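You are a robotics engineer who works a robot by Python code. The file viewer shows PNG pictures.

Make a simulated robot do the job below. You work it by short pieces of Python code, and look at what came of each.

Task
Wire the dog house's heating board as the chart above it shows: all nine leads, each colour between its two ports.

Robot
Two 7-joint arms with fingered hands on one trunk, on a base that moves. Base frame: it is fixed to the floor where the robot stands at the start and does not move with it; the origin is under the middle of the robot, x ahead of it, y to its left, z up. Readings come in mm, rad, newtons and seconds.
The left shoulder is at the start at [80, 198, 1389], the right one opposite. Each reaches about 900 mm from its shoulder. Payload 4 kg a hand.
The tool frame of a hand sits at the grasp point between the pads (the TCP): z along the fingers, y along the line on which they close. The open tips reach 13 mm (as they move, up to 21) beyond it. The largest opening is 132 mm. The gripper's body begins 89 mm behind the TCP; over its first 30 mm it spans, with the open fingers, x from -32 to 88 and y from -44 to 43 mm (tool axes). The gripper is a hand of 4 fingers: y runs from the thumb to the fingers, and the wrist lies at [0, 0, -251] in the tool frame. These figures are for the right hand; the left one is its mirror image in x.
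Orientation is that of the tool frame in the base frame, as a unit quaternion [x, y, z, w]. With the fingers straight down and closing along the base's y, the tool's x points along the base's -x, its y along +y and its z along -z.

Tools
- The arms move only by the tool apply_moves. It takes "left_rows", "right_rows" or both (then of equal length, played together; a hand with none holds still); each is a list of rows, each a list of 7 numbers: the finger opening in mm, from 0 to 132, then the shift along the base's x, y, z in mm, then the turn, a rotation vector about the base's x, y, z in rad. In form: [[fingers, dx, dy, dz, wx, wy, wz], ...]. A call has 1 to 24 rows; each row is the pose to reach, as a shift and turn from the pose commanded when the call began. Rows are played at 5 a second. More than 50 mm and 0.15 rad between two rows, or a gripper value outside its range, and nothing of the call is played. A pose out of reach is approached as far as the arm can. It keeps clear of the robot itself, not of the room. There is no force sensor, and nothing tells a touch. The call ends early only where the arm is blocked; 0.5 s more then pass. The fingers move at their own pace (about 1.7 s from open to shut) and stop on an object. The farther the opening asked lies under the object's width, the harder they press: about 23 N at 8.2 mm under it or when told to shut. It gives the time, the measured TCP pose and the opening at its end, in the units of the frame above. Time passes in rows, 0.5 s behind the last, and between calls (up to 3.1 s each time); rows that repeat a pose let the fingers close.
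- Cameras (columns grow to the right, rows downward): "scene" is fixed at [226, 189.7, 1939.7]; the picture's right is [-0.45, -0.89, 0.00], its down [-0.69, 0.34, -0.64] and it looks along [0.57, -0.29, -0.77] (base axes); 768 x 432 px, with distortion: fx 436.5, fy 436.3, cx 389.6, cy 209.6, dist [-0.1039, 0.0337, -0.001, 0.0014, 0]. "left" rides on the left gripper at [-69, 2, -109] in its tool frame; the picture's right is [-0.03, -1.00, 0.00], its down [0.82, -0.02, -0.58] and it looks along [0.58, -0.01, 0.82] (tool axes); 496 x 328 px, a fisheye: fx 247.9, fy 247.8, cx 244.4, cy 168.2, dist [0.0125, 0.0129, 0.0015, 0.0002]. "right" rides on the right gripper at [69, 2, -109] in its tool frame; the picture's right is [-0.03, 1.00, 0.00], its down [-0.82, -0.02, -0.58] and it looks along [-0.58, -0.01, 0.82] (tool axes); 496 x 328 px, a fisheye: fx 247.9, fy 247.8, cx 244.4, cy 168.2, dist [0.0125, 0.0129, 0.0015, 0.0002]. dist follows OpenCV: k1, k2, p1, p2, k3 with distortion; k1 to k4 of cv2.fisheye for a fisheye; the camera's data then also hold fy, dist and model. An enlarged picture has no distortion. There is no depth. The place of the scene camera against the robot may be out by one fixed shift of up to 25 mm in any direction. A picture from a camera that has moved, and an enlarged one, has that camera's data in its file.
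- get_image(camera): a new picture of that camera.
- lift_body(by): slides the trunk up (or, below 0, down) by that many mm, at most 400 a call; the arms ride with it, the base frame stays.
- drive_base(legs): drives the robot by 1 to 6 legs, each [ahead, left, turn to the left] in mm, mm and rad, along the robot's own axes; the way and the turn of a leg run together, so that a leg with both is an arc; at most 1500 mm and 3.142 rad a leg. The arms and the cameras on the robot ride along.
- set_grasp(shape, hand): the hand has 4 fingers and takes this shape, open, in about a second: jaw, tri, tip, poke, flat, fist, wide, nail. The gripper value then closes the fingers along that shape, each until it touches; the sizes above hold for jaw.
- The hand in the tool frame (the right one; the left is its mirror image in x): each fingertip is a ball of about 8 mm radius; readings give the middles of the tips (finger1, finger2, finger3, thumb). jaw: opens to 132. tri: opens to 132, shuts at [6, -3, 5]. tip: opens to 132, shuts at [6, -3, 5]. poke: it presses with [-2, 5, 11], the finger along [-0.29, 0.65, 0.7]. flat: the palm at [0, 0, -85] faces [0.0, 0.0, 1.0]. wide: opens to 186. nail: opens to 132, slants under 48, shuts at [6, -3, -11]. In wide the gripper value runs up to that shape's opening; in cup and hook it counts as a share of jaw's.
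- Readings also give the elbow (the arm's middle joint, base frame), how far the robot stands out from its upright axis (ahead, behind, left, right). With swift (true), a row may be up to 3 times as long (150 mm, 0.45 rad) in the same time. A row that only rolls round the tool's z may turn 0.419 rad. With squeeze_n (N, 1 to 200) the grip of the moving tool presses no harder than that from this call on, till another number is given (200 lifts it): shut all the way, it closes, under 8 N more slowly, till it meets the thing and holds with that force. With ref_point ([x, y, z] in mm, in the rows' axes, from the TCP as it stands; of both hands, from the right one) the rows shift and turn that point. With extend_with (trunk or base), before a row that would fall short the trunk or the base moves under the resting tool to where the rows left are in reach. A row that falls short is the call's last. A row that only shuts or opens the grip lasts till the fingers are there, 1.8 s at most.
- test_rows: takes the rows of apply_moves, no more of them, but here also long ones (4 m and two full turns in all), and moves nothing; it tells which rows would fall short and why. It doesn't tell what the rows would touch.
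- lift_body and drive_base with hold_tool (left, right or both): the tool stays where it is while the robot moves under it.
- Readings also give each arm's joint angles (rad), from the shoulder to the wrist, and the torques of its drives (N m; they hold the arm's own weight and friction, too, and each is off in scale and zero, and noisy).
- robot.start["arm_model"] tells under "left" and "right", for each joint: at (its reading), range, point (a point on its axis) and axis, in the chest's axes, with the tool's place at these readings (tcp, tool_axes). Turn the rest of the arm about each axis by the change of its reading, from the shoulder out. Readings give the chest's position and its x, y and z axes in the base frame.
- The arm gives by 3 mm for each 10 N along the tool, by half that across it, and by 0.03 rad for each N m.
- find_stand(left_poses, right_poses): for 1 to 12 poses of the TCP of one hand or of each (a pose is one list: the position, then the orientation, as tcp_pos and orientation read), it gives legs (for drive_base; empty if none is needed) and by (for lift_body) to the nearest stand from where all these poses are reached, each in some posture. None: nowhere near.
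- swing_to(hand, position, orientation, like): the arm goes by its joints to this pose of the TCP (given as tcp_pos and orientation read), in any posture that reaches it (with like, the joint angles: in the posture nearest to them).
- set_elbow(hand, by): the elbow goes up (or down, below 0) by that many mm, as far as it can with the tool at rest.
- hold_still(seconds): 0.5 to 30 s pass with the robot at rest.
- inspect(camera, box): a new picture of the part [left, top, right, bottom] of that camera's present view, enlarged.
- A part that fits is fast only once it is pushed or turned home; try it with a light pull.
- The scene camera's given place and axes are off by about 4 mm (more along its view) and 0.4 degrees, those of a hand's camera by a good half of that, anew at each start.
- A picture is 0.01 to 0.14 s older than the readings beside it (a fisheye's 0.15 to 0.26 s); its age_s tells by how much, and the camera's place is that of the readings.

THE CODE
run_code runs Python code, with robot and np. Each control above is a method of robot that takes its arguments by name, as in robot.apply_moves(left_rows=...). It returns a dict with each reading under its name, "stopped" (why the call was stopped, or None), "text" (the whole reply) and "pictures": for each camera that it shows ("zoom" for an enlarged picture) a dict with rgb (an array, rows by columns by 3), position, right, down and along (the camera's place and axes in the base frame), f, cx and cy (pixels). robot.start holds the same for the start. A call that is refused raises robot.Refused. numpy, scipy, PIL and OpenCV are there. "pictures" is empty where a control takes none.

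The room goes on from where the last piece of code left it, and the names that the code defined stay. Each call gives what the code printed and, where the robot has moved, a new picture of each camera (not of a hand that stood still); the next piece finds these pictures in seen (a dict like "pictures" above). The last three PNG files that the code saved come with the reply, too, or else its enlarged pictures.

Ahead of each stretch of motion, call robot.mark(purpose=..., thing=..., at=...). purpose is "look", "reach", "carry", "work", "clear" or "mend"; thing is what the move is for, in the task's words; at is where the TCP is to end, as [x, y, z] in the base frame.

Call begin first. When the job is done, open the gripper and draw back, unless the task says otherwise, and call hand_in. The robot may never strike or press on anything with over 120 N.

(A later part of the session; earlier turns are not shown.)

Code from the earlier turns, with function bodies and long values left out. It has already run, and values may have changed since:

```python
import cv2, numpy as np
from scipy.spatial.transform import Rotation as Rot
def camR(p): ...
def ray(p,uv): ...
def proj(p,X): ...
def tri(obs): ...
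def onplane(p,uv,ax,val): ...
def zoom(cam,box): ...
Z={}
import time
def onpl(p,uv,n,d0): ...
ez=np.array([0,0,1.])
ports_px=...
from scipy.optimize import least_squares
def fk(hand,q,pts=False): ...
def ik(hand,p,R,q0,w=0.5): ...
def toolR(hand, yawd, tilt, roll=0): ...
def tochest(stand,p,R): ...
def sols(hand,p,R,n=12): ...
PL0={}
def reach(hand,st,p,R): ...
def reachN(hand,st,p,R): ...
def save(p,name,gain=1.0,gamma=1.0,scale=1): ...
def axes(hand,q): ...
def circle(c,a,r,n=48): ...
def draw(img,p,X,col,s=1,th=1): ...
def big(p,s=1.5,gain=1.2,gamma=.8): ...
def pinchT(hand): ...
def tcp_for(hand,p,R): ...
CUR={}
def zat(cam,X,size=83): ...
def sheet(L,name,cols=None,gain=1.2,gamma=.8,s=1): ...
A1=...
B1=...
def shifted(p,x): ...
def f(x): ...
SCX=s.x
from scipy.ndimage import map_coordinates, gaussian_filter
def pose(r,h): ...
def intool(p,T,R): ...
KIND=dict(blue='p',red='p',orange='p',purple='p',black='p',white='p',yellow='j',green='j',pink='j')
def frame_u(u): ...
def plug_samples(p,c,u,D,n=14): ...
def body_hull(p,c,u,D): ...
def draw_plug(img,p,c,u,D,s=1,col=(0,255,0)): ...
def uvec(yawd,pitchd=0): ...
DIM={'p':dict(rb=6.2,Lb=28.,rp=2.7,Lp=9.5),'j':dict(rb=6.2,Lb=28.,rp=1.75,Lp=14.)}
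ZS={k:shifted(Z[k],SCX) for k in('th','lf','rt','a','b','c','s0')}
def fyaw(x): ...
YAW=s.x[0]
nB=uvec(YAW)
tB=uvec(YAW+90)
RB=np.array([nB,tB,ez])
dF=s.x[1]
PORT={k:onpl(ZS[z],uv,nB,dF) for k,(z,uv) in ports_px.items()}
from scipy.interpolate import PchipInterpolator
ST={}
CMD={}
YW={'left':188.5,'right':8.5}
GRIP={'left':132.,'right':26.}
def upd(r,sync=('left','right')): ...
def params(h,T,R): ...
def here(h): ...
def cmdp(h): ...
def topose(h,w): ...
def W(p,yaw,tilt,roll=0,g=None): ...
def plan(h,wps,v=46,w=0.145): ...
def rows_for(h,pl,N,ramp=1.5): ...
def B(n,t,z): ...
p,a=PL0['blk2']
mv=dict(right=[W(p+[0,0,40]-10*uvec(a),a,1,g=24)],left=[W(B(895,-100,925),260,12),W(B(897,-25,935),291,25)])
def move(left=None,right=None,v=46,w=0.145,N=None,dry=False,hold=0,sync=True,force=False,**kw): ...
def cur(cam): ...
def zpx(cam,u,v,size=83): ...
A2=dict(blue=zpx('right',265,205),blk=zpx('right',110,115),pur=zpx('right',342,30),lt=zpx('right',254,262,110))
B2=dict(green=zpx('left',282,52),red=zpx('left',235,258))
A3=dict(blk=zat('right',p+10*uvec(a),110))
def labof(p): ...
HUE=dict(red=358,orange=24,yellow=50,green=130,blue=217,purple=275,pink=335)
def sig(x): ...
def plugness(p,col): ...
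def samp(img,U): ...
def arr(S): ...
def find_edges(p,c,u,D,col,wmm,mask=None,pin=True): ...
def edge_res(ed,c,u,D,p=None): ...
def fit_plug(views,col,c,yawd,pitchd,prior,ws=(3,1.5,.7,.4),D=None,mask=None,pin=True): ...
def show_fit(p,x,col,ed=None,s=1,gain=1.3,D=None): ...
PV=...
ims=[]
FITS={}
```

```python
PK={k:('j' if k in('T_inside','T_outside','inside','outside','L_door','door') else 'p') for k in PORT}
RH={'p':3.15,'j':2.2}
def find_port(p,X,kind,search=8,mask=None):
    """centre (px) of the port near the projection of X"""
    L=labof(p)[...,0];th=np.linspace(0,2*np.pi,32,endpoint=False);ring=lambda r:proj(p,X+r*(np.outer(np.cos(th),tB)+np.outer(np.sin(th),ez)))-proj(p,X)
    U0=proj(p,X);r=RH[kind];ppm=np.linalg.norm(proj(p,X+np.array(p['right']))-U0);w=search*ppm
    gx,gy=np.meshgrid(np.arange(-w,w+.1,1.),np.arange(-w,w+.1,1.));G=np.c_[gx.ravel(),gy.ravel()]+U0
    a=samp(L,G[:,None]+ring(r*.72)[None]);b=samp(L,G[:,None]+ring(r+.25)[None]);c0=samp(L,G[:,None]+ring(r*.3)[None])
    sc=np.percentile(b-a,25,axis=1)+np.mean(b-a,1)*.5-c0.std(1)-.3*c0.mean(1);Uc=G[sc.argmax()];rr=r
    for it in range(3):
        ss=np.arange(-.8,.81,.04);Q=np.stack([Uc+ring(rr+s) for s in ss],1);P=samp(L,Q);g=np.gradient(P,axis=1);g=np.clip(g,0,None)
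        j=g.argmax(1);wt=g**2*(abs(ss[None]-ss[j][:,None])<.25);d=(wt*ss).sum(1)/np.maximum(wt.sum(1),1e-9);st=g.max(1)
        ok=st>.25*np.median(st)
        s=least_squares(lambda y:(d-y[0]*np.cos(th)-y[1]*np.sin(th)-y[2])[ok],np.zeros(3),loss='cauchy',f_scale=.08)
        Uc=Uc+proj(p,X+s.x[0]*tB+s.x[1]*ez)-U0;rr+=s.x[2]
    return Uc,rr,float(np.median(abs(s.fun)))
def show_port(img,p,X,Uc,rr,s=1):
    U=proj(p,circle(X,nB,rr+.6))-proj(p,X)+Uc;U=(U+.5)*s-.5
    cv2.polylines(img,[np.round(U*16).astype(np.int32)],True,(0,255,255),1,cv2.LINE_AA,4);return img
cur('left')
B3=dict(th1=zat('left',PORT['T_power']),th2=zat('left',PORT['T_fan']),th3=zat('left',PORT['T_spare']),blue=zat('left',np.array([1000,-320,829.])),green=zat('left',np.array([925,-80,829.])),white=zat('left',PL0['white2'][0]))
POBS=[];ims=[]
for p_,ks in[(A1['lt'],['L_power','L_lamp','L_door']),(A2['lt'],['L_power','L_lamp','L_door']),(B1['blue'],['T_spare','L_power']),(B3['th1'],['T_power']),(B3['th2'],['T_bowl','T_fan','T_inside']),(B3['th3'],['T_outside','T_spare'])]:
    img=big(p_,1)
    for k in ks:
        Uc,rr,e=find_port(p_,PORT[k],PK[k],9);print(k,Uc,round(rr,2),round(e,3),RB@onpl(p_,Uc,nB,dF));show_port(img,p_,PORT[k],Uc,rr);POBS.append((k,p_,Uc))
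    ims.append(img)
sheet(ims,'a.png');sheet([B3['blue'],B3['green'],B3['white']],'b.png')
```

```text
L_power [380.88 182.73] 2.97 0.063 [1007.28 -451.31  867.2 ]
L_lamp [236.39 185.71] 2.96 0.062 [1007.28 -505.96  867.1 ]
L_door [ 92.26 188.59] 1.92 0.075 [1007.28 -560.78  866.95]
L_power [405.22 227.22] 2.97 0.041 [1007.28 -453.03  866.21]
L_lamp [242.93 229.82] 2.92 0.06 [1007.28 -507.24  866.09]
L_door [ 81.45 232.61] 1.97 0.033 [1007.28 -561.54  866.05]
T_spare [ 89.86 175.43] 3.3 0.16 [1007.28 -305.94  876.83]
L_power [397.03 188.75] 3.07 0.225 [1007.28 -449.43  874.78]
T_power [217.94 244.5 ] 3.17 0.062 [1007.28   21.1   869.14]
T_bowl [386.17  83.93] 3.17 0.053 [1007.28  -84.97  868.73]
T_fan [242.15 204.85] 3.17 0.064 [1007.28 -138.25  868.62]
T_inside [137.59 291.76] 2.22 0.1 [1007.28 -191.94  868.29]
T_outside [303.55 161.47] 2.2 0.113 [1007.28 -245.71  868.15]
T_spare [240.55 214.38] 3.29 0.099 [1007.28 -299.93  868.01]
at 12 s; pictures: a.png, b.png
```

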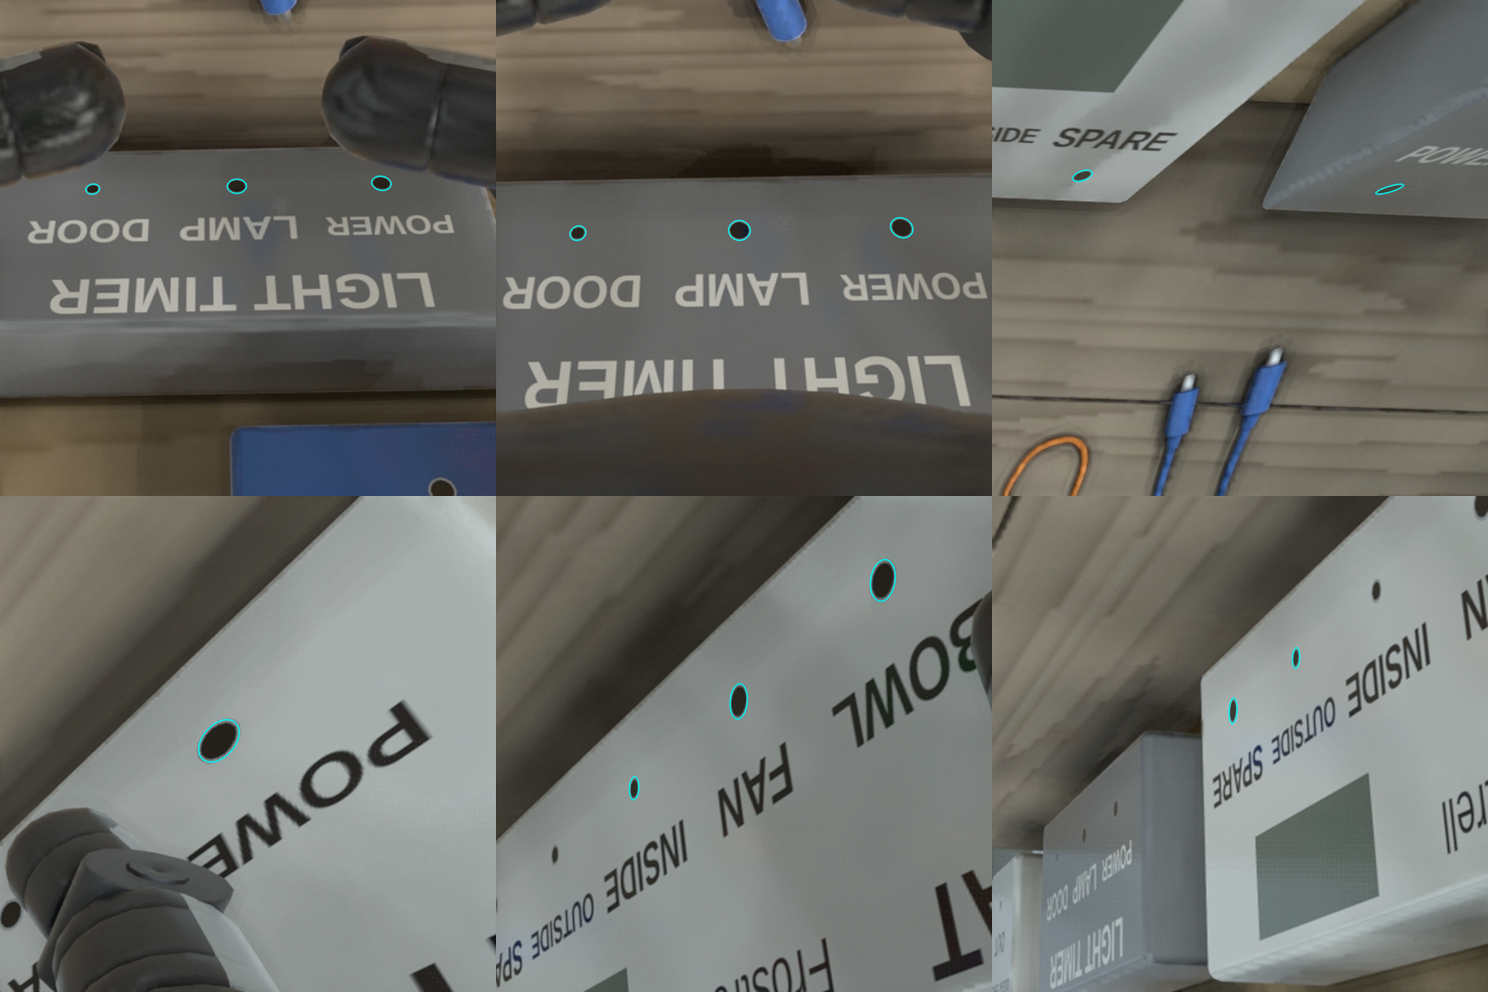

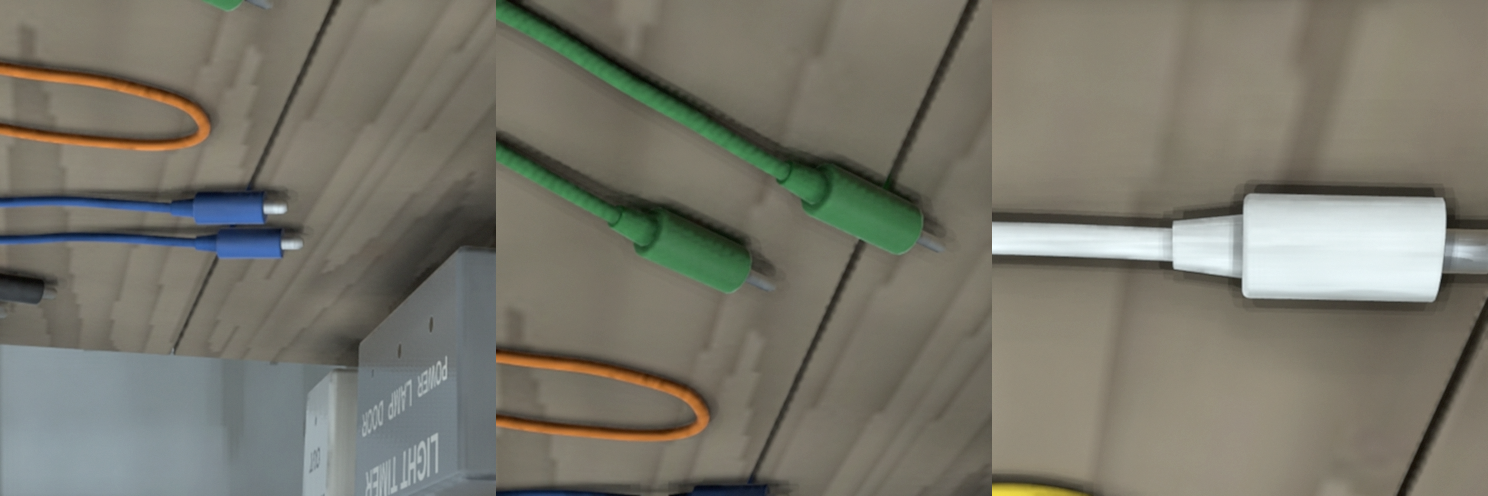

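```python
DEV={k:('T' if k.startswith('T_') else 'L' if k.startswith('L_') else k) for k in PORT};DEVS=sorted(set(DEV.values()));PN=list(PORT)
for d_,cam in((A1,'right'),(B1,'left')):
    for p_ in d_.values(): p_['cam']=cam
for k in('L_power','L_lamp'):
    Uc,rr,e=find_port(B3['blue'],PORT[k],'p',14);print(k,Uc,rr,e);POBS.append((k,B3['blue'],Uc))
for k,(z,uv) in ports_px.items():
    Z[z]['cam']='scene';X=PORT[k];Uc,rr,e=find_port(ZS[z],X,PK[k],1.5)
    if np.linalg.norm(Uc-uv)>2: print('far',k,Uc,uv);Uc=np.array(uv,float)
    POBS.append((k,Z[z],Uc))
PV['blue2'][1].append((B3['blue'],(281,243),(219,242)));PV['green2'][1].append((B3['green'],(243,272),(150,225)))
PV['white2']=('white',[(B3['white'],(452,249),(256,246)),(B1['white'],(338,254),(394,332))])
PV['blue1']=('blue',[(B3['blue'],(263,208),(197,207)),(B1['blue'],(195,395),(186,433))])
DIM={'p':dict(rb=6.25,Lb=26.,rp=2.75,Lp=9.5),'j':dict(rb=6.0,Lb=26.,rp=1.75,Lp=14.)}
FITS={}
for k,(col,vs) in PV.items():
    for p_,a_,b_ in vs:
        c=onplane(p_,a_,2,828);e=onplane(p_,b_,2,828);yw=np.degrees(np.arctan2(*(c-e)[1::-1]))
        x,info=fit_plug([p_],col,c,yw,0,lambda y:np.r_[(y[2]-828)/10,y[4]/2],ws=(2,1.5,.8,.5))
        FITS.setdefault(k,[]).append((x,info['eds'][0]));print(k,x,round(info['rms'],2),info['n'])
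CAMT={'right':np.array([69.,2,-109]),'left':np.array([-69.,2,-109])}
def skey(p): return (p['cam'],)+tuple(np.round(p['position'],1))
def corr(p,mount,stn=np.zeros(6)):
    """mount: shift and turn in the camera's own axes; stn: shift and turn in base axes"""
    Rc=camR(p);return shifted(p,np.r_[mount[:3]@Rc+stn[:3],mount[3:]@Rc+stn[3:]])
def run_ba(POBS,FITS):
    keys=sorted({skey(p) for _,p,_ in POBS}|{skey(e['p']) for v in FITS.values() for _,e in v});keys=[k for k in keys if k[0]!='scene']
    PLN=list(FITS);V={};x0=[]
    def add(n,v): V[n]=slice(len(x0),len(x0)+len(v));x0.extend(v)
    add('left',[0]*6);add('right',[0]*6);add('scene',list(SCX));add('g',[YAW,822,868,988]);add('dp',[6.25,26,9.5]);add('dj',[6.,26,14])
    add('face',[dF]*len(DEVS));add('t',[PORT[k]@tB for k in PN])
    for k in keys: add(k,[0]*6)
    for k in PLN: x=FITS[k][0][0];add(k,[x[0],x[1],x[3]])
    def port(x,k):
        g=x[V['g']];return x[V['face']][DEVS.index(DEV[k])]*uvec(g[0])+x[V['t']][PN.index(k)]*uvec(g[0]+90)+ez*(g[2] if PORT[k][2]<930 else g[3])
    def cam(x,p): return shifted(p,x[V['scene']]) if p['cam']=='scene' else corr(p,x[V[p['cam']]],x[V[skey(p)]])
    def f(x):
        o=[]
        for k,p,U in POBS: o.append((proj(cam(x,p),port(x,k))-U)/.6)
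        for k in PLN:
            kd=KIND[PV[k][0]];d=x[V['d'+kd]];D=dict(rb=d[0],Lb=d[1],Lp=d[2],rp=DIM[kd]['rp']);y=x[V[k]]
            for _,e in FITS[k]: o.append(edge_res(e,np.r_[y[:2],x[V['g']][1]+d[0]],uvec(y[2]),D,cam(x,e['p']))/1.2)
        n=sum(len(a) for a in o);a=np.concatenate(o);a=np.sign(a)*2*np.sqrt(np.log1p((a/2)**2))
        pr=[x[V[h]]/np.r_[[1.5]*3,[.003]*3] for h in('left','right')]+[x[V['scene']]/np.r_[[15]*3,[.006]*3]]+[x[V[k]]/np.r_[[1.]*3,[.0025]*3] for k in keys]
        fc=x[V['face']];pr.append((fc-fc.mean())/2)
        return np.r_[a,np.concatenate(pr)]
    s=least_squares(f,np.array(x0,float),x_scale='jac',max_nfev=25);sd=np.sqrt(np.diag(np.linalg.pinv(s.jac.T@s.jac)))
    return s,V,sd,port,keys
t0=time.time();s,V,sd,portf,keys=run_ba(POBS,FITS);print(time.time()-t0,s.cost,len(s.fun))
for k,v in V.items():
    x=s.x[v].copy();d=sd[v].copy()
    if len(x)==6: x[3:]*=1000;d[3:]*=1000
    print(k,x,'+-',d)
print(DEVS)
```

```text
L_power [430.61 324.22] 2.9402379938659347 0.19320853564527077
L_lamp [399.29 350.32] 2.94267615732751 0.21096034470300268
blk2 [ 917.93 -529.47  823.01  -18.11   -1.12] 0.49 57
blk2 [ 920.64 -530.88  821.23  -17.23    0.37] 0.44 52
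blk2 [ 919.41 -529.06  824.3   -17.95    0.45] 0.66 51
blue2 [1006.44 -337.54  839.35   26.64   -0.45] 0.15 55
blue2 [1008.91 -338.19  833.83   26.62   -0.82] 0.17 52
blue2 [1014.26 -335.13  835.28   26.53    0.31] 0.33 56
blue2 [1012.26 -332.21  829.3    27.42    0.22] 0.45 56
pur2 [ 787.47 -298.87  832.73   99.48   -1.81] 0.27 61
pur2 [ 789.93 -300.71  832.65   99.47   -1.87] 0.25 61
green2 [ 928.44 -100.74  847.93  -25.78   -0.5 ] 0.29 58
green2 [ 930.18 -100.32  838.82  -26.14   -1.81] 0.48 61
green2 [ 923.97 -102.88  830.79  -28.67    2.14] 0.7 59
green2 [920.84 -81.64 836.21 -28.26  -1.32] 0.27 54
red1 [698.7  -80.78 834.63 134.22  -0.71] 0.42 61
red1 [702.83 -80.12 833.06 133.72  -0.15] 0.38 55
red2 [ 652.5  -103.39  835.02  133.18   -0.56] 0.37 58
red2 [ 656.98 -102.55  833.35  133.47   -0.3 ] 0.92 56
white2 [903.2  151.13 834.53  21.27  -0.41] 0.84 55
white2 [903.42 177.77 789.46  21.94   0.33] 0.54 57
blue1 [ 988.41 -278.76  831.14   26.23    0.23] 0.44 56
blue1 [ 992.34 -289.69  833.73   27.82   -0.11] 0.21 55
78.56917071342468 228.70834120126338 1318
left [-1.31 -0.65  3.3  -0.99  3.55 -4.27] +- [0.81 1.01 0.99 1.57 1.87 1.89]
right [-2.11  0.57 -2.4   0.88 -2.09 -1.76] +- [1.21 1.04 1.11 2.13 2.17 1.92]
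scene [-12.09 -10.34  -2.81  -6.98   1.6   -4.23] +- [6.06 5.56 5.75 3.65 5.27 2.87]
g [  9.   819.89 864.37 984.49] +- [0.13 1.29 1.25 2.15]
dp [ 6.39 27.01  9.42] +- [0.03 0.11 0.12]
dj [ 6.35 27.69 13.89] +- [0.03 0.11 0.22]
face [1009.94 1010.   1009.99 1009.87 1009.86 1009.96 1010.13 1010.09 1010.16 1009.92] +- [1.17 1.12 1.81 1.36 1.77 1.79 1.85 1.8  1.23 1.8 ]
t [  14.88  -38.87  -92.88 -146.85 -200.84 -255.04 -309.1  -134.19   50.84  182.97  189.95 -314.8  -455.16 -455.97 -511.32 -566.77 -666.59 -717.1 ] +- [2.07 2.03 1.95 1.94 1.95 1.98 2.03 1.98 2.04 2.25 2.43 2.17 2.43 2.17 2.26 2.37 3.02 2.87]
('left', np.float64(846.3), np.float64(224.1), np.float64(986.6)) [ 0.68 -0.59  0.39  0.74  2.35  0.86] +- [0.89 0.93 0.63 1.59 1.9  1.44]
('left', np.float64(939.5), np.float64(-68.1), np.float64(1096.9)) [ 1.04  1.13 -1.38 -1.89  0.51  1.48] +- [0.69 0.7  0.6  1.64 1.72 1.39]
('left', np.float64(941.2), np.float64(-66.9), np.float64(1003.3)) [-0.92 -0.11  0.   -0.1   1.43  0.75] +- [0.68 0.71 0.66 2.17 1.71 1.42]
('right', np.float64(793.9), np.float64(-392.2), np.float64(1139.8)) [ 1.55 -0.18 -0.88 -0.21  0.85 -0.2 ] +- [0.7  0.71 0.67 1.73 1.82 1.57]
('right', np.float64(796.7), np.float64(-392.8), np.float64(1046.3)) [-0.98  0.25  0.05 -1.    0.04  0.87] +- [0.64 0.64 0.61 1.72 1.7  1.58]
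('right', np.float64(805.0), np.float64(-484.1), np.float64(965.0)) [-1.3  -0.45  1.83 -0.89 -0.07 -0.53] +- [0.77 0.79 0.74 2.42 2.35 2.33]
blk2 [ 917.76 -532.17  -17.91] +- [1.15 1.55 0.24]
blue2 [1016.86 -338.22   26.84] +- [1.13 1.11 0.25]
pur2 [ 787.76 -299.68   99.56] +- [0.83 0.98 0.23]
green2 [ 926.99 -101.59  -25.43] +- [0.85 0.74 0.17]
red1 [693.85 -81.1  134.18] +- [0.97 0.76 0.33]
red2 [ 646.43 -104.46  133.32] +- [1.14 0.81 0.4 ]
white2 [905.86 144.9   22.  ] +- [0.9  0.94 0.27]
blue1 [ 994.03 -290.71   27.84] +- [1.07 1.04 1.02]
['L', 'T', 'bowl', 'door', 'heatmat', 'inside', 'lamp', 'outside', 'supply', 'vent']
at 12 s; pictures: none, as the robot has not moved
```

```python
MOUNT={h:s.x[V[h]].copy() for h in('left','right')};SCX=s.x[V['scene']].copy();g=s.x[V['g']];YAW=g[0];ZT=g[1]
PORT={k:portf(s.x,k) for k in PN};nB=uvec(YAW);tB=uvec(YAW+90);RB=np.array([nB,tB,ez]);dF=1010.
DIM={'p':dict(rb=6.4,Lb=27.,rp=2.75,Lp=9.45),'j':dict(rb=6.37,Lb=27.6,rp=1.75,Lp=13.95)}
def cc(p): 
    q=shifted(p,SCX) if p['cam']=='scene' else corr(p,MOUNT[p['cam']]);return q
pv=cc(A3['blk']);x,info=fit_plug([pv],'black',np.array([918.,-531,825]),-18,0,lambda y:np.r_[(y[2]-825)/2,y[4]/.3],ws=(2,1,.5));print(x,info['rms'],info['sd'])
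u=uvec(x[3]);pin=x[:3]-21.5*u;pin[2]=826.2;print(pin,here('right'))
robot.mark(purpose='reach',thing='black lead plug',at=list(map(float,tcp_for('right',pin,toolR('right',x[3],1)))))
r=move(right=[W(pin+[0,0,12],x[3],1),W(pin,x[3],1)],v=14,sync=False)
cur('right');cur('left')
A4=dict(blk=zat('right',pin+8*u,110));B4=dict(s=zat('left',pin+[0,0,40]))
pv=cc(A4['blk']);x2,info=fit_plug([pv],'black',x[:3],x[3],0,lambda y:np.r_[(y[2]-825)/5,y[4]/.3],ws=(2,1,.5));print(x2,info['rms'],info['sd'])
sheet([show_fit(pv,x2,'black',info['eds'][0],1.5,1.6),big(B4['s'],1.5)[::-1,::-1]],'a.png');print(ST['right_fingertips'],ST['right_joint torques'])
```

```text
[ 919.95 -531.93  823.33  -18.08    0.08] 0.5895806719955756 [0.5  0.2  0.59 0.23 0.29]
[ 899.52 -525.26  826.2 ] [ 886.56 -518.42  868.56  -22.15    1.15    0.11]
right n 5 at [ 898.42 -525.88  827.79  -18.3     0.94   -0.08] err [-1.1  -0.62  1.59 -0.22 -0.06 -0.08] grip 24.5
[ 921.65 -531.39  823.61  -18.21   -0.08] 0.8075746647368761 [0.42 0.14 0.38 0.19 0.28]
[[17.8, 20.1, -11.0], [-17.7, 19.3, -10.4], [-18.5, -19.8, -10.9], [17.5, -20.3, -11.3]] [-0.12, 8.26, 10.22, 5.84, 0.22, 0.0, 0.04]
at 13 s; pictures: scene, right, a.png
```

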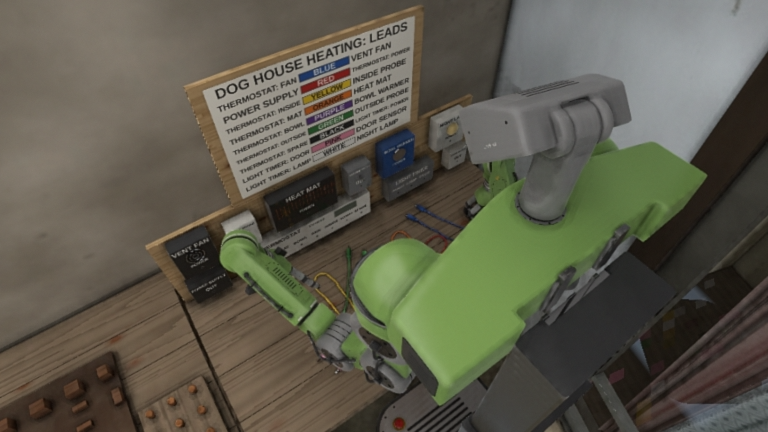

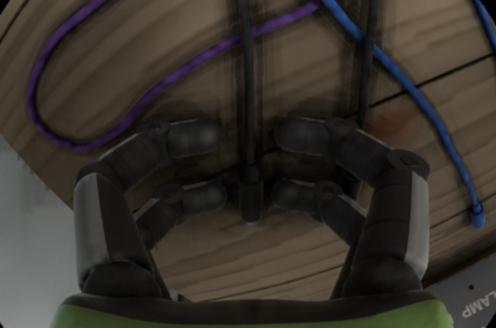

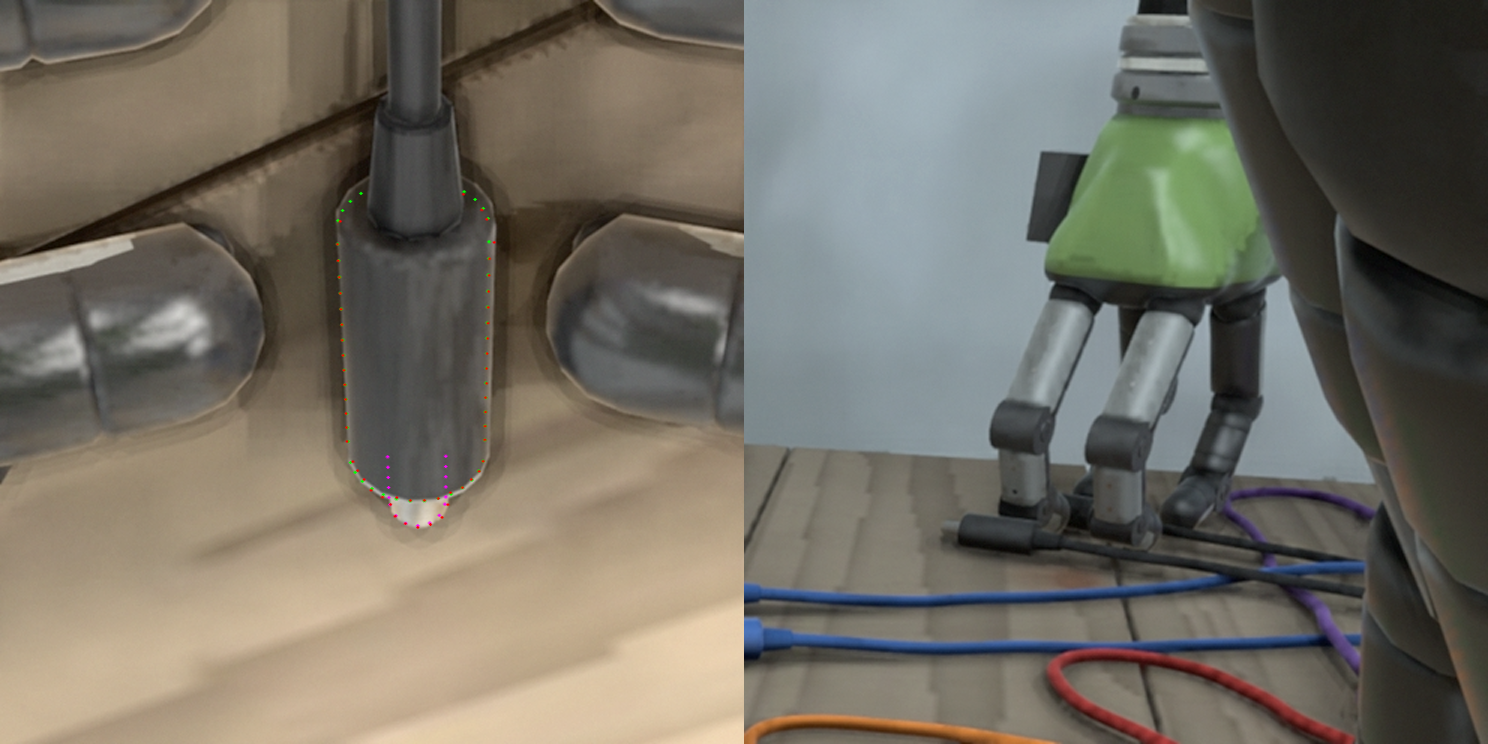

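```python
T,R=pose(ST,'right');img=big(pv,1.5,1.6)
for f in ST['right_fingertips']: draw(img,pv,circle(T+R@np.array(f),T+R@np.array(f)-pv['position'],8),(255,0,255),1.5)
B4['h']=zat('left',T+[0,0,130]);B4['t']=zat('left',T+[0,0,0],50)
pl_=cc(B4['s']);im2=big(pl_,1.5)
for f in ST['right_fingertips']: draw(im2,pl_,circle(T+R@np.array(f),T+R@np.array(f)-pl_['position'],8),(255,0,255),1.5)
for zz in(-89,-119,-138): draw(im2,pl_,[T+R@np.array([a,b,zz]) for a,b in((-35,-44),(-35,44),(35,44),(35,-44),(-35,-44))],(0,255,255),1.5)
sheet([img,im2[::-1,::-1]],'a.png')
sheet([big(B4['h'],1.5)[::-1,::-1],big(B4['t'],1.5,1.6)[::-1,::-1]],'b.png')
q=intool(pl_,T,R)
for uv in[(1040-744,152),(1030-744,240),(1088-744,155)]:
    U=(743-np.array(uv)+.5)/1.5-.5;print([onplane(q,U,1,y) for y in(-30,0,30)])
```

```text
[array([ -70.63,  -30.  , -134.01]), array([ -56.71,    0.  , -135.66]), array([ -42.8 ,   30.  , -137.31])]
[array([ -68.62,  -30.  , -102.65]), array([ -54.79,    0.  , -105.6 ]), array([ -40.96,   30.  , -108.54])]
[array([ -50.83,  -30.  , -134.17]), array([ -37.74,    0.  , -135.81]), array([ -24.64,   30.  , -137.45])]
at 13 s; pictures: a.png, b.png
```

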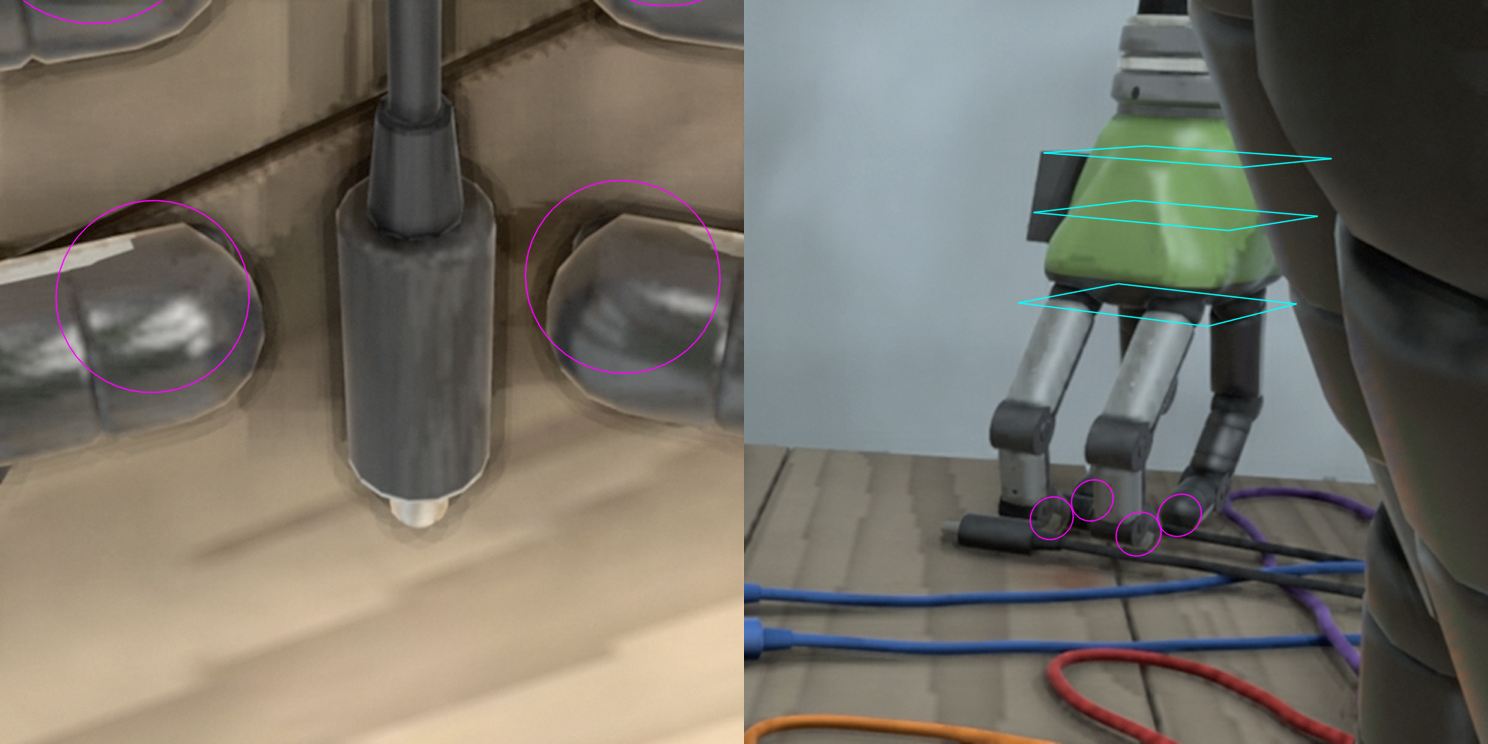

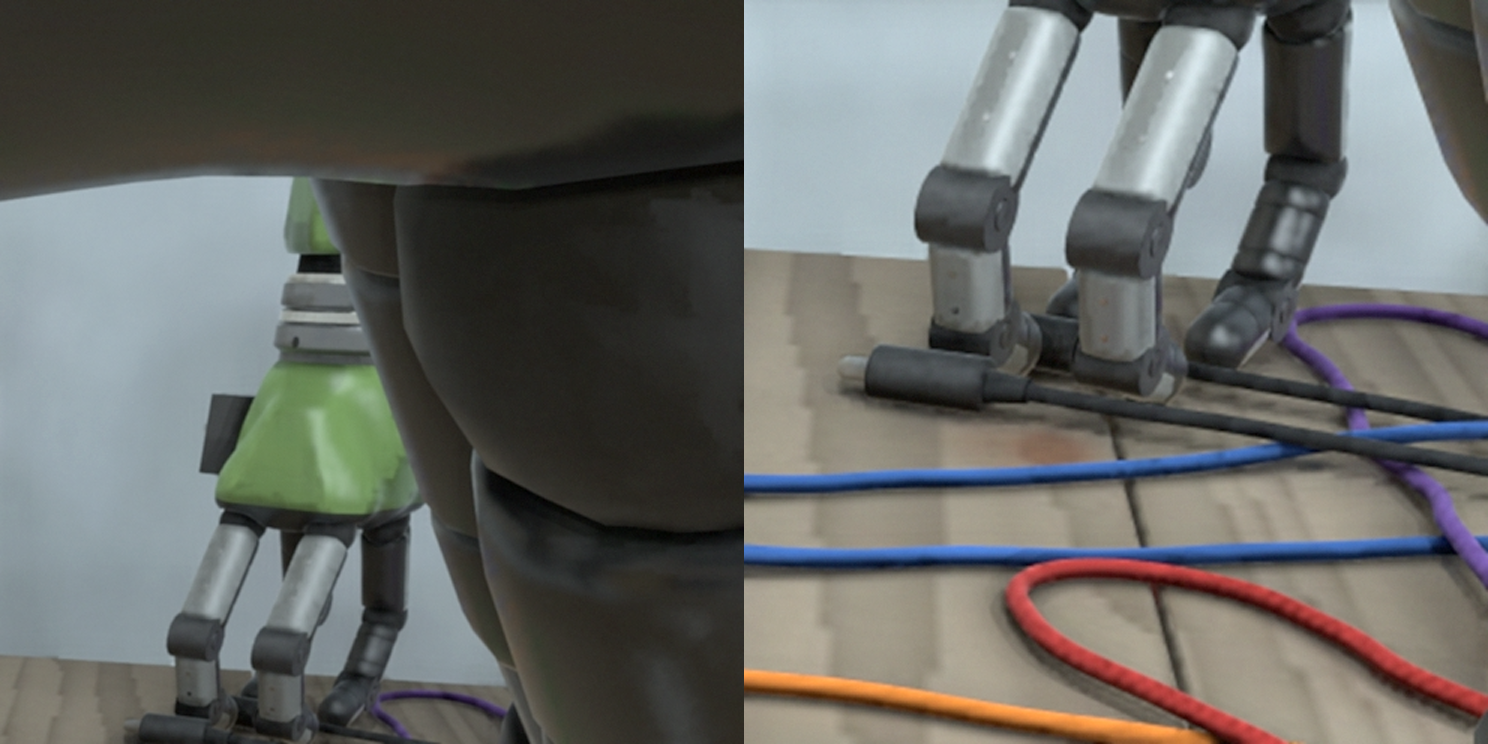

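```python
for s_ in(A2['blk']['st'],A3['blk']['st'],ST): print(s_['right_joint angles'],s_['right_joint torques'],s_['right_fingertips'],s_['chest position'])
def jac(h,q):
    T,R,P=fk(h,q,True);A=axes(h,q);return np.cross(A,T-P)/1000
print(jac('right',ST['right_joint angles']).T)
```

```text
[0.199, -0.667, 1.452, 1.272, 1.852, 2.854, 0.082] [0.72, 7.61, 14.22, 7.66, 0.1, -0.17, 0.09] [[18.1, 20.5, -11.0], [-18.0, 20.6, -11.5], [-18.2, -20.5, -11.5], [17.4, -21.2, -9.3]] [429.9, -184.8, 1302.4]
[0.562, -0.349, 0.883, 1.393, 2.197, 2.45, 0.6] [0.04, 8.65, 13.25, 8.04, 0.03, -0.17, 0.04] [[17.8, 20.1, -11.0], [-17.7, 19.3, -10.4], [-18.5, -19.8, -10.9], [18.2, -20.3, -9.8]] [428.1, -184.8, 1320.4]
[0.565, -0.246, 0.735, 1.337, 2.32, 2.274, 0.653] [-0.12, 8.26, 10.22, 5.84, 0.22, 0.0, 0.04] [[17.8, 20.1, -11.0], [-17.7, 19.3, -10.4], [-18.5, -19.8, -10.9], [17.5, -20.3, -11.3]] [428.7, -183.5, 1320.4]
[[-0.2   0.42  0.29  0.18  0.13 -0.04 -0.  ]
 [-0.32 -0.27 -0.18 -0.11  0.21  0.21  0.  ]
 [-0.    0.38  0.42  0.31  0.   -0.   -0.  ]]
at 13 s; pictures: none, as the robot has not moved
```

```python
def rel(h,steps,**kw):
    """steps: (grip, shift[, pose change yaw/tilt/roll]) from the commanded pose, about the pinch point"""
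    c0=cmdp(h);T0,R0=CMD[h];rows=[]
    for st_ in steps:
        w=c0+np.r_[st_[1],st_[2] if len(st_)>2 else [0,0,0]];T,R=topose(h,w)
        rows.append([float(st_[0]),*map(float,T-T0),*map(float,Rot.from_matrix(R@R0.T).as_rotvec())])
    r=robot.apply_moves(**{h+'_rows':rows},**kw);CMD[h]=(T,R);GRIP[h]=float(steps[-1][0]);YW[h]=w[3];upd(r,(h,) if r.get('stopped') else ())
    print(h,'at',here(h),'err',here(h)-w,'grip',r[h+'_grip_width'],'tq',r[h+'_joint torques']);return r
d=-1.5*u+[0,0,.7]
r=rel('right',[(24,d),(0,d),(0,d),(0,d+[0,0,4]),(0,d+[0,0,12]),(0,d+[0,0,20])],squeeze_n=12)
print(ST['right_fingertips'])
cur('right');cur('left');T,R=pose(ST,'right')
A5=dict(blk=zat('right',here('right')[:3]+8*u,110));B5=dict(t=zat('left',T,50))
sheet([big(A5['blk'],1.5,1.6),big(B5['t'],1.5,1.6)[::-1,::-1]],'a.png')
```

```text
right at [ 897.82 -525.08  847.59  -18.3     0.94   -0.08] err [-0.27 -0.28  0.69 -0.22 -0.06 -0.08] grip 1.3 tq [0.41, 10.42, 13.37, 7.45, 0.02, -0.02, -0.01]
[[17.9, 6.7, -9.8], [-18.2, 13.7, -10.1], [-18.2, -14.1, -10.8], [17.6, -8.1, -8.4]]
at 15 s; pictures: scene, right, a.png
```

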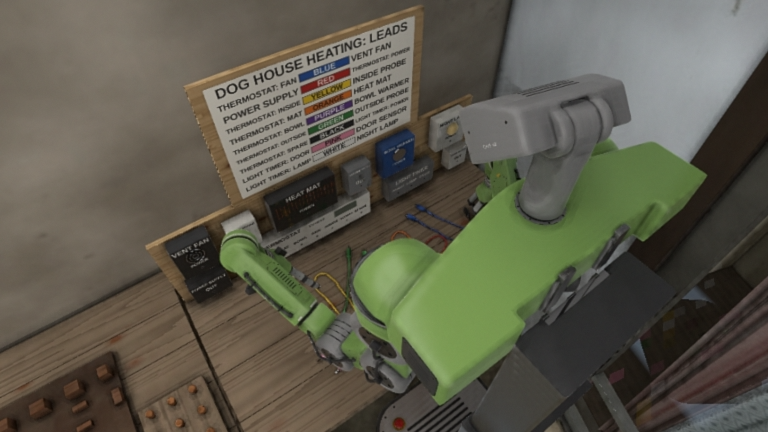

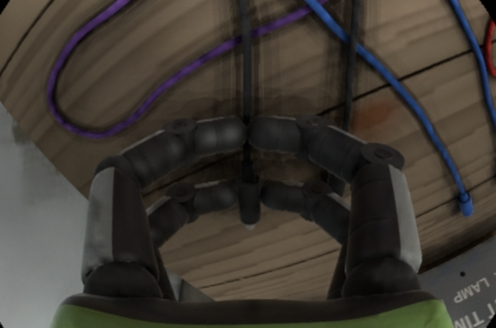

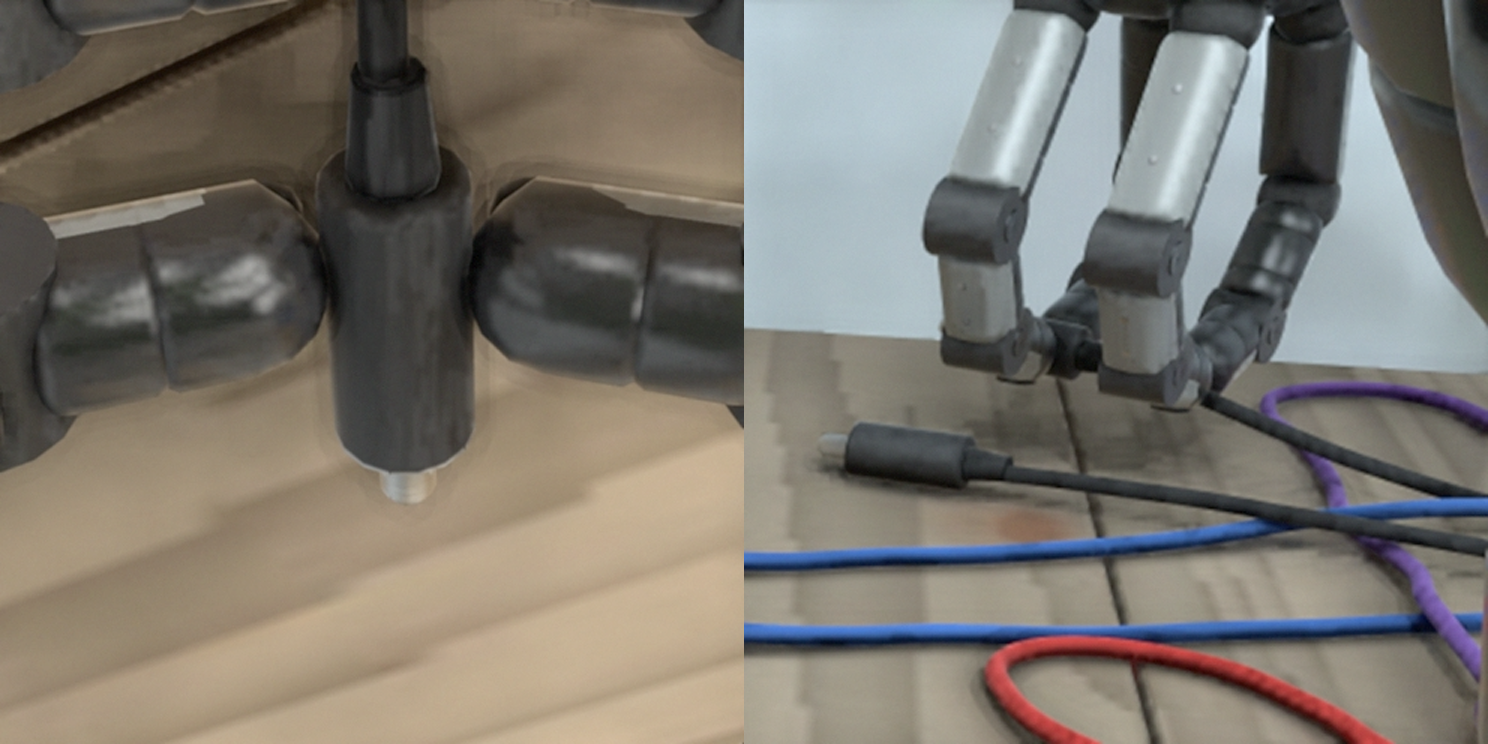

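```python
DIM={'p':dict(rb=6.25,Lb=26.7,rp=2.75,Lp=9.55),'j':dict(rb=6.25,Lb=27.3,rp=1.75,Lp=14.05)}
_fe=find_edges
def find_edges(p,c,u,D,col,wmm,mask=None,pin=True):
    e=_fe(p,c,u,D,col,wmm,mask,pin)
    if col!='black': e['E']=e['E']-0.6*e['n']*(e['lab']<3)[:,None]
    return e
HM={'right':np.diag([-1.,1,-1]),'left':np.diag([1.,-1,-1])}
def Hpose(h,T,R): return T+R@pinchT(h),R@HM[h]
def inH(p,h=None):
    h=h or p['cam'];return intool(cc(p),*Hpose(h,*pose(p['st'],h)))
def fmask(p,X):
    # near the pinching fingertips, or behind the rear pair
    o=p['position'];d=(X-o)/np.linalg.norm(X-o,axis=1)[:,None];m=np.zeros(len(X),bool)
    for y in(-14,14): m|=np.linalg.norm(np.cross(d,np.array([1.5,y+.7*0,1.5])-o),axis=1)<9.6
    return m
def fit_hand(p,col,x0=None,zs=1.0,z0=-1.5,ps=10):
    q=inH(p);x0=np.array([22,0,z0,0,0.]) if x0 is None else x0
    def prior(y):
        u_=uvec(*y[3:]);b=y[:3]-u_*y[0]/u_[0];return np.r_[(b[2]-z0)/zs,y[4]/ps,y[3]/10]
    x,info=fit_plug([q],col,x0[:3],x0[3],x0[4],prior,ws=(2.5,1.5,.7,.4),mask=fmask);info['q']=q
    u_=uvec(*x[3:]);info['b']=x[:3]-u_*x[0]/u_[0];info['tip']=x[:3]+u_*DIM[KIND[col]]['Lp']
    return x,info
q=inH(A4['blk']);x,info=fit_plug([q],'black',np.array([22,0,-2.]),0,-1,lambda y:np.r_[(y[4]+1)/.2],ws=(2.5,1.5,.7,.4));print('on table',x,info['sd'],info['rms'])
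im1=show_fit(q,x,'black',info['eds'][0],1.5,1.6)
for zs in(.3,20):
    xh,ih=fit_hand(A5['blk'],'black',zs=zs);print(xh,ih['sd'],ih['rms'],ih['n'],ih['b'],ih['tip'])
sheet([im1,show_fit(ih['q'],xh,'black',ih['eds'][0],1.5,1.6)],'a.png')
```

```text
on table [20.84  2.06 -1.9   0.15 -1.05] [0.45 0.05 0.4  0.18 0.19] 0.5929145510147098
[19.05  0.37 -2.18  1.17 -2.32] [0.37 0.05 0.37 0.22 1.12] 0.3715910067953974 27 [ 0.   -0.02 -1.41] [28.59  0.56 -2.57]
[ 17.38   0.26  -1.78  -0.81 -18.49] [0.92 0.06 0.76 0.39 0.95] 0.6977624647001622 25 [0.   0.5  4.04] [26.43  0.13 -4.81]
at 15 s; pictures: a.png
```

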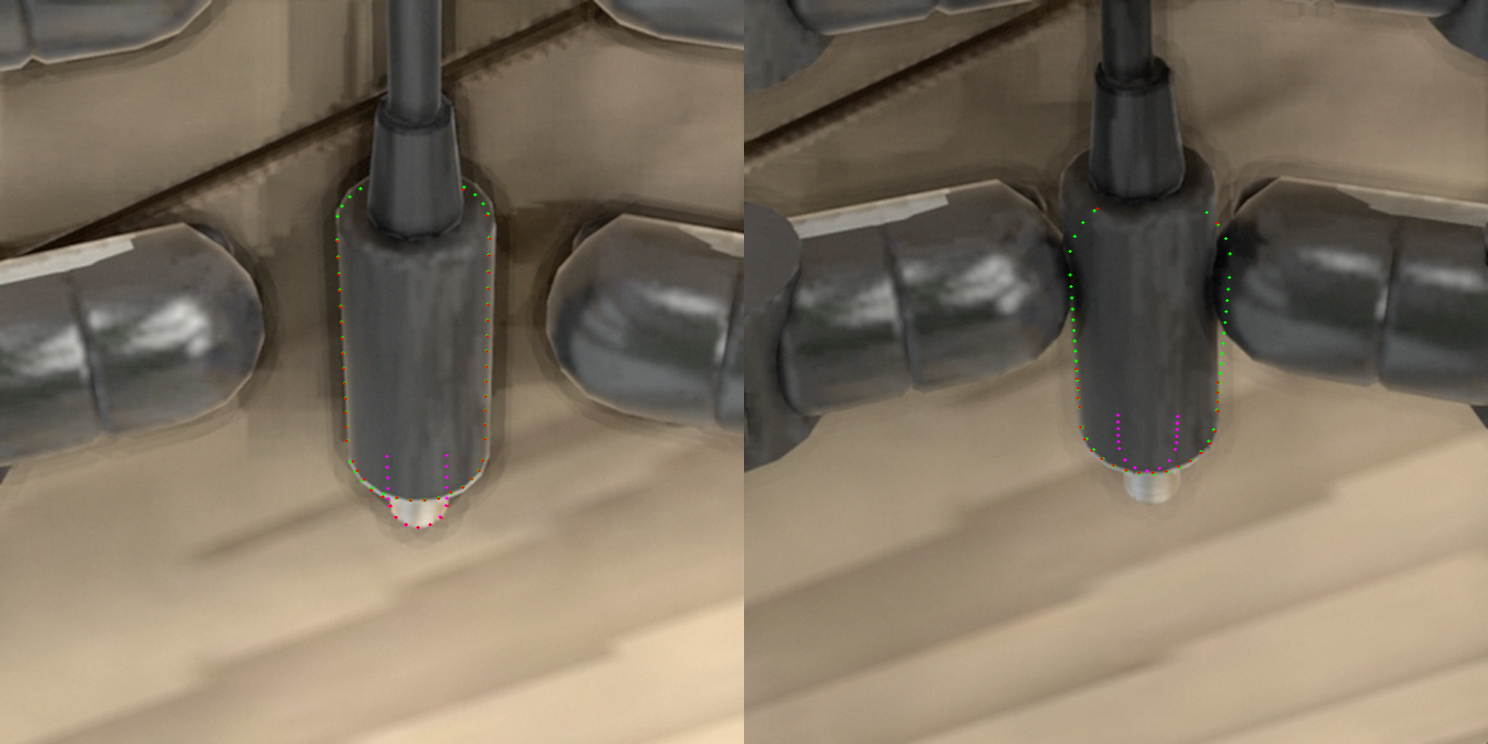

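```python
def u15(a,s=1.5): return (np.array(a,float)+.5)/s-.5
for p_,pts in((A3['blk'],[(247,490),(538,485)]),(A4['blk'],[(264,325),(547,305)]),(A5['blk'],[(327,285),(470,283)])):
    print(onplane(inH(p_),u15(pts),0,0))
def plugness(p,col):
    k='_m2'+col
    if k not in p:
        L=labof(p);H,S,V=p['_hsv'].transpose(2,0,1)
        if col=='black': m=sig((0.13-S)/0.03)*sig((0.42-V)/.04)
        elif col=='white': m=sig((0.14-S)/0.03)*sig((V-0.36)/.04)
        else:
            dh=abs((H-HUE[col]+180)%360-180);m=sig((dict(orange=14,yellow=14,red=14,pink=22).get(col,35)-dh)/3)*sig((S-dict(orange=.55,yellow=.55,red=.45,pink=.2).get(col,.3))/.04)
        p[k]=m.astype(np.float32)
    return p[k]
def fit_hand(p,col,x0=None,zs=1.0,z0=-2.5,ps=10,ws=(1.5,.8,.5,.4)):
    q=inH(p);x0=np.array([21,0,z0,0,0.]) if x0 is None else x0
    def prior(y):
        u_=uvec(*y[3:]);b=y[:3]-u_*y[0]/u_[0];return np.r_[(b[2]-z0)/zs,y[4]/ps,y[3]/10]
    x,info=fit_plug([q],col,x0[:3],x0[3],x0[4],prior,ws=ws,mask=fmask);info['q']=q
    u_=uvec(*x[3:]);info['b']=x[:3]-u_*x[0]/u_[0];info['tip']=x[:3]+u_*DIM[KIND[col]]['Lp']
    return x,info
for zs in(.3,20):
    xh,ih=fit_hand(A5['blk'],'black',np.array([19,.35,-2.2,1,0]),zs=zs,ws=(.8,.5,.4));print(xh,ih['sd'],ih['rms'],ih['n'],ih['b'],ih['tip'])
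sheet([show_fit(ih['q'],xh,'black',ih['eds'][0],2,2.2),cv2.resize((np.dstack([plugness(A5['blk'],'black')]*3)*255).astype(np.uint8),(992,992))],'a.png')
```

```text
[[  0.   -12.8    1.53]
 [  0.    10.87   1.56]]
[[  0.   -10.2    4.37]
 [ -0.    12.86   2.53]]
[[ 0.   -5.94  0.63]
 [ 0.    6.03  0.71]]
[19.4   0.36 -2.26  0.92  0.56] [0.32 0.05 0.3  0.26 0.75] 0.566483917596245 32 [ 0.    0.05 -2.45] [28.95  0.52 -2.17]
[18.41  0.38 -1.41  1.13  0.42] [0.77 0.05 0.66 0.26 1.12] 0.6589746289661417 30 [ 0.    0.01 -1.55] [27.96  0.57 -1.34]
at 15 s; pictures: a.png
```

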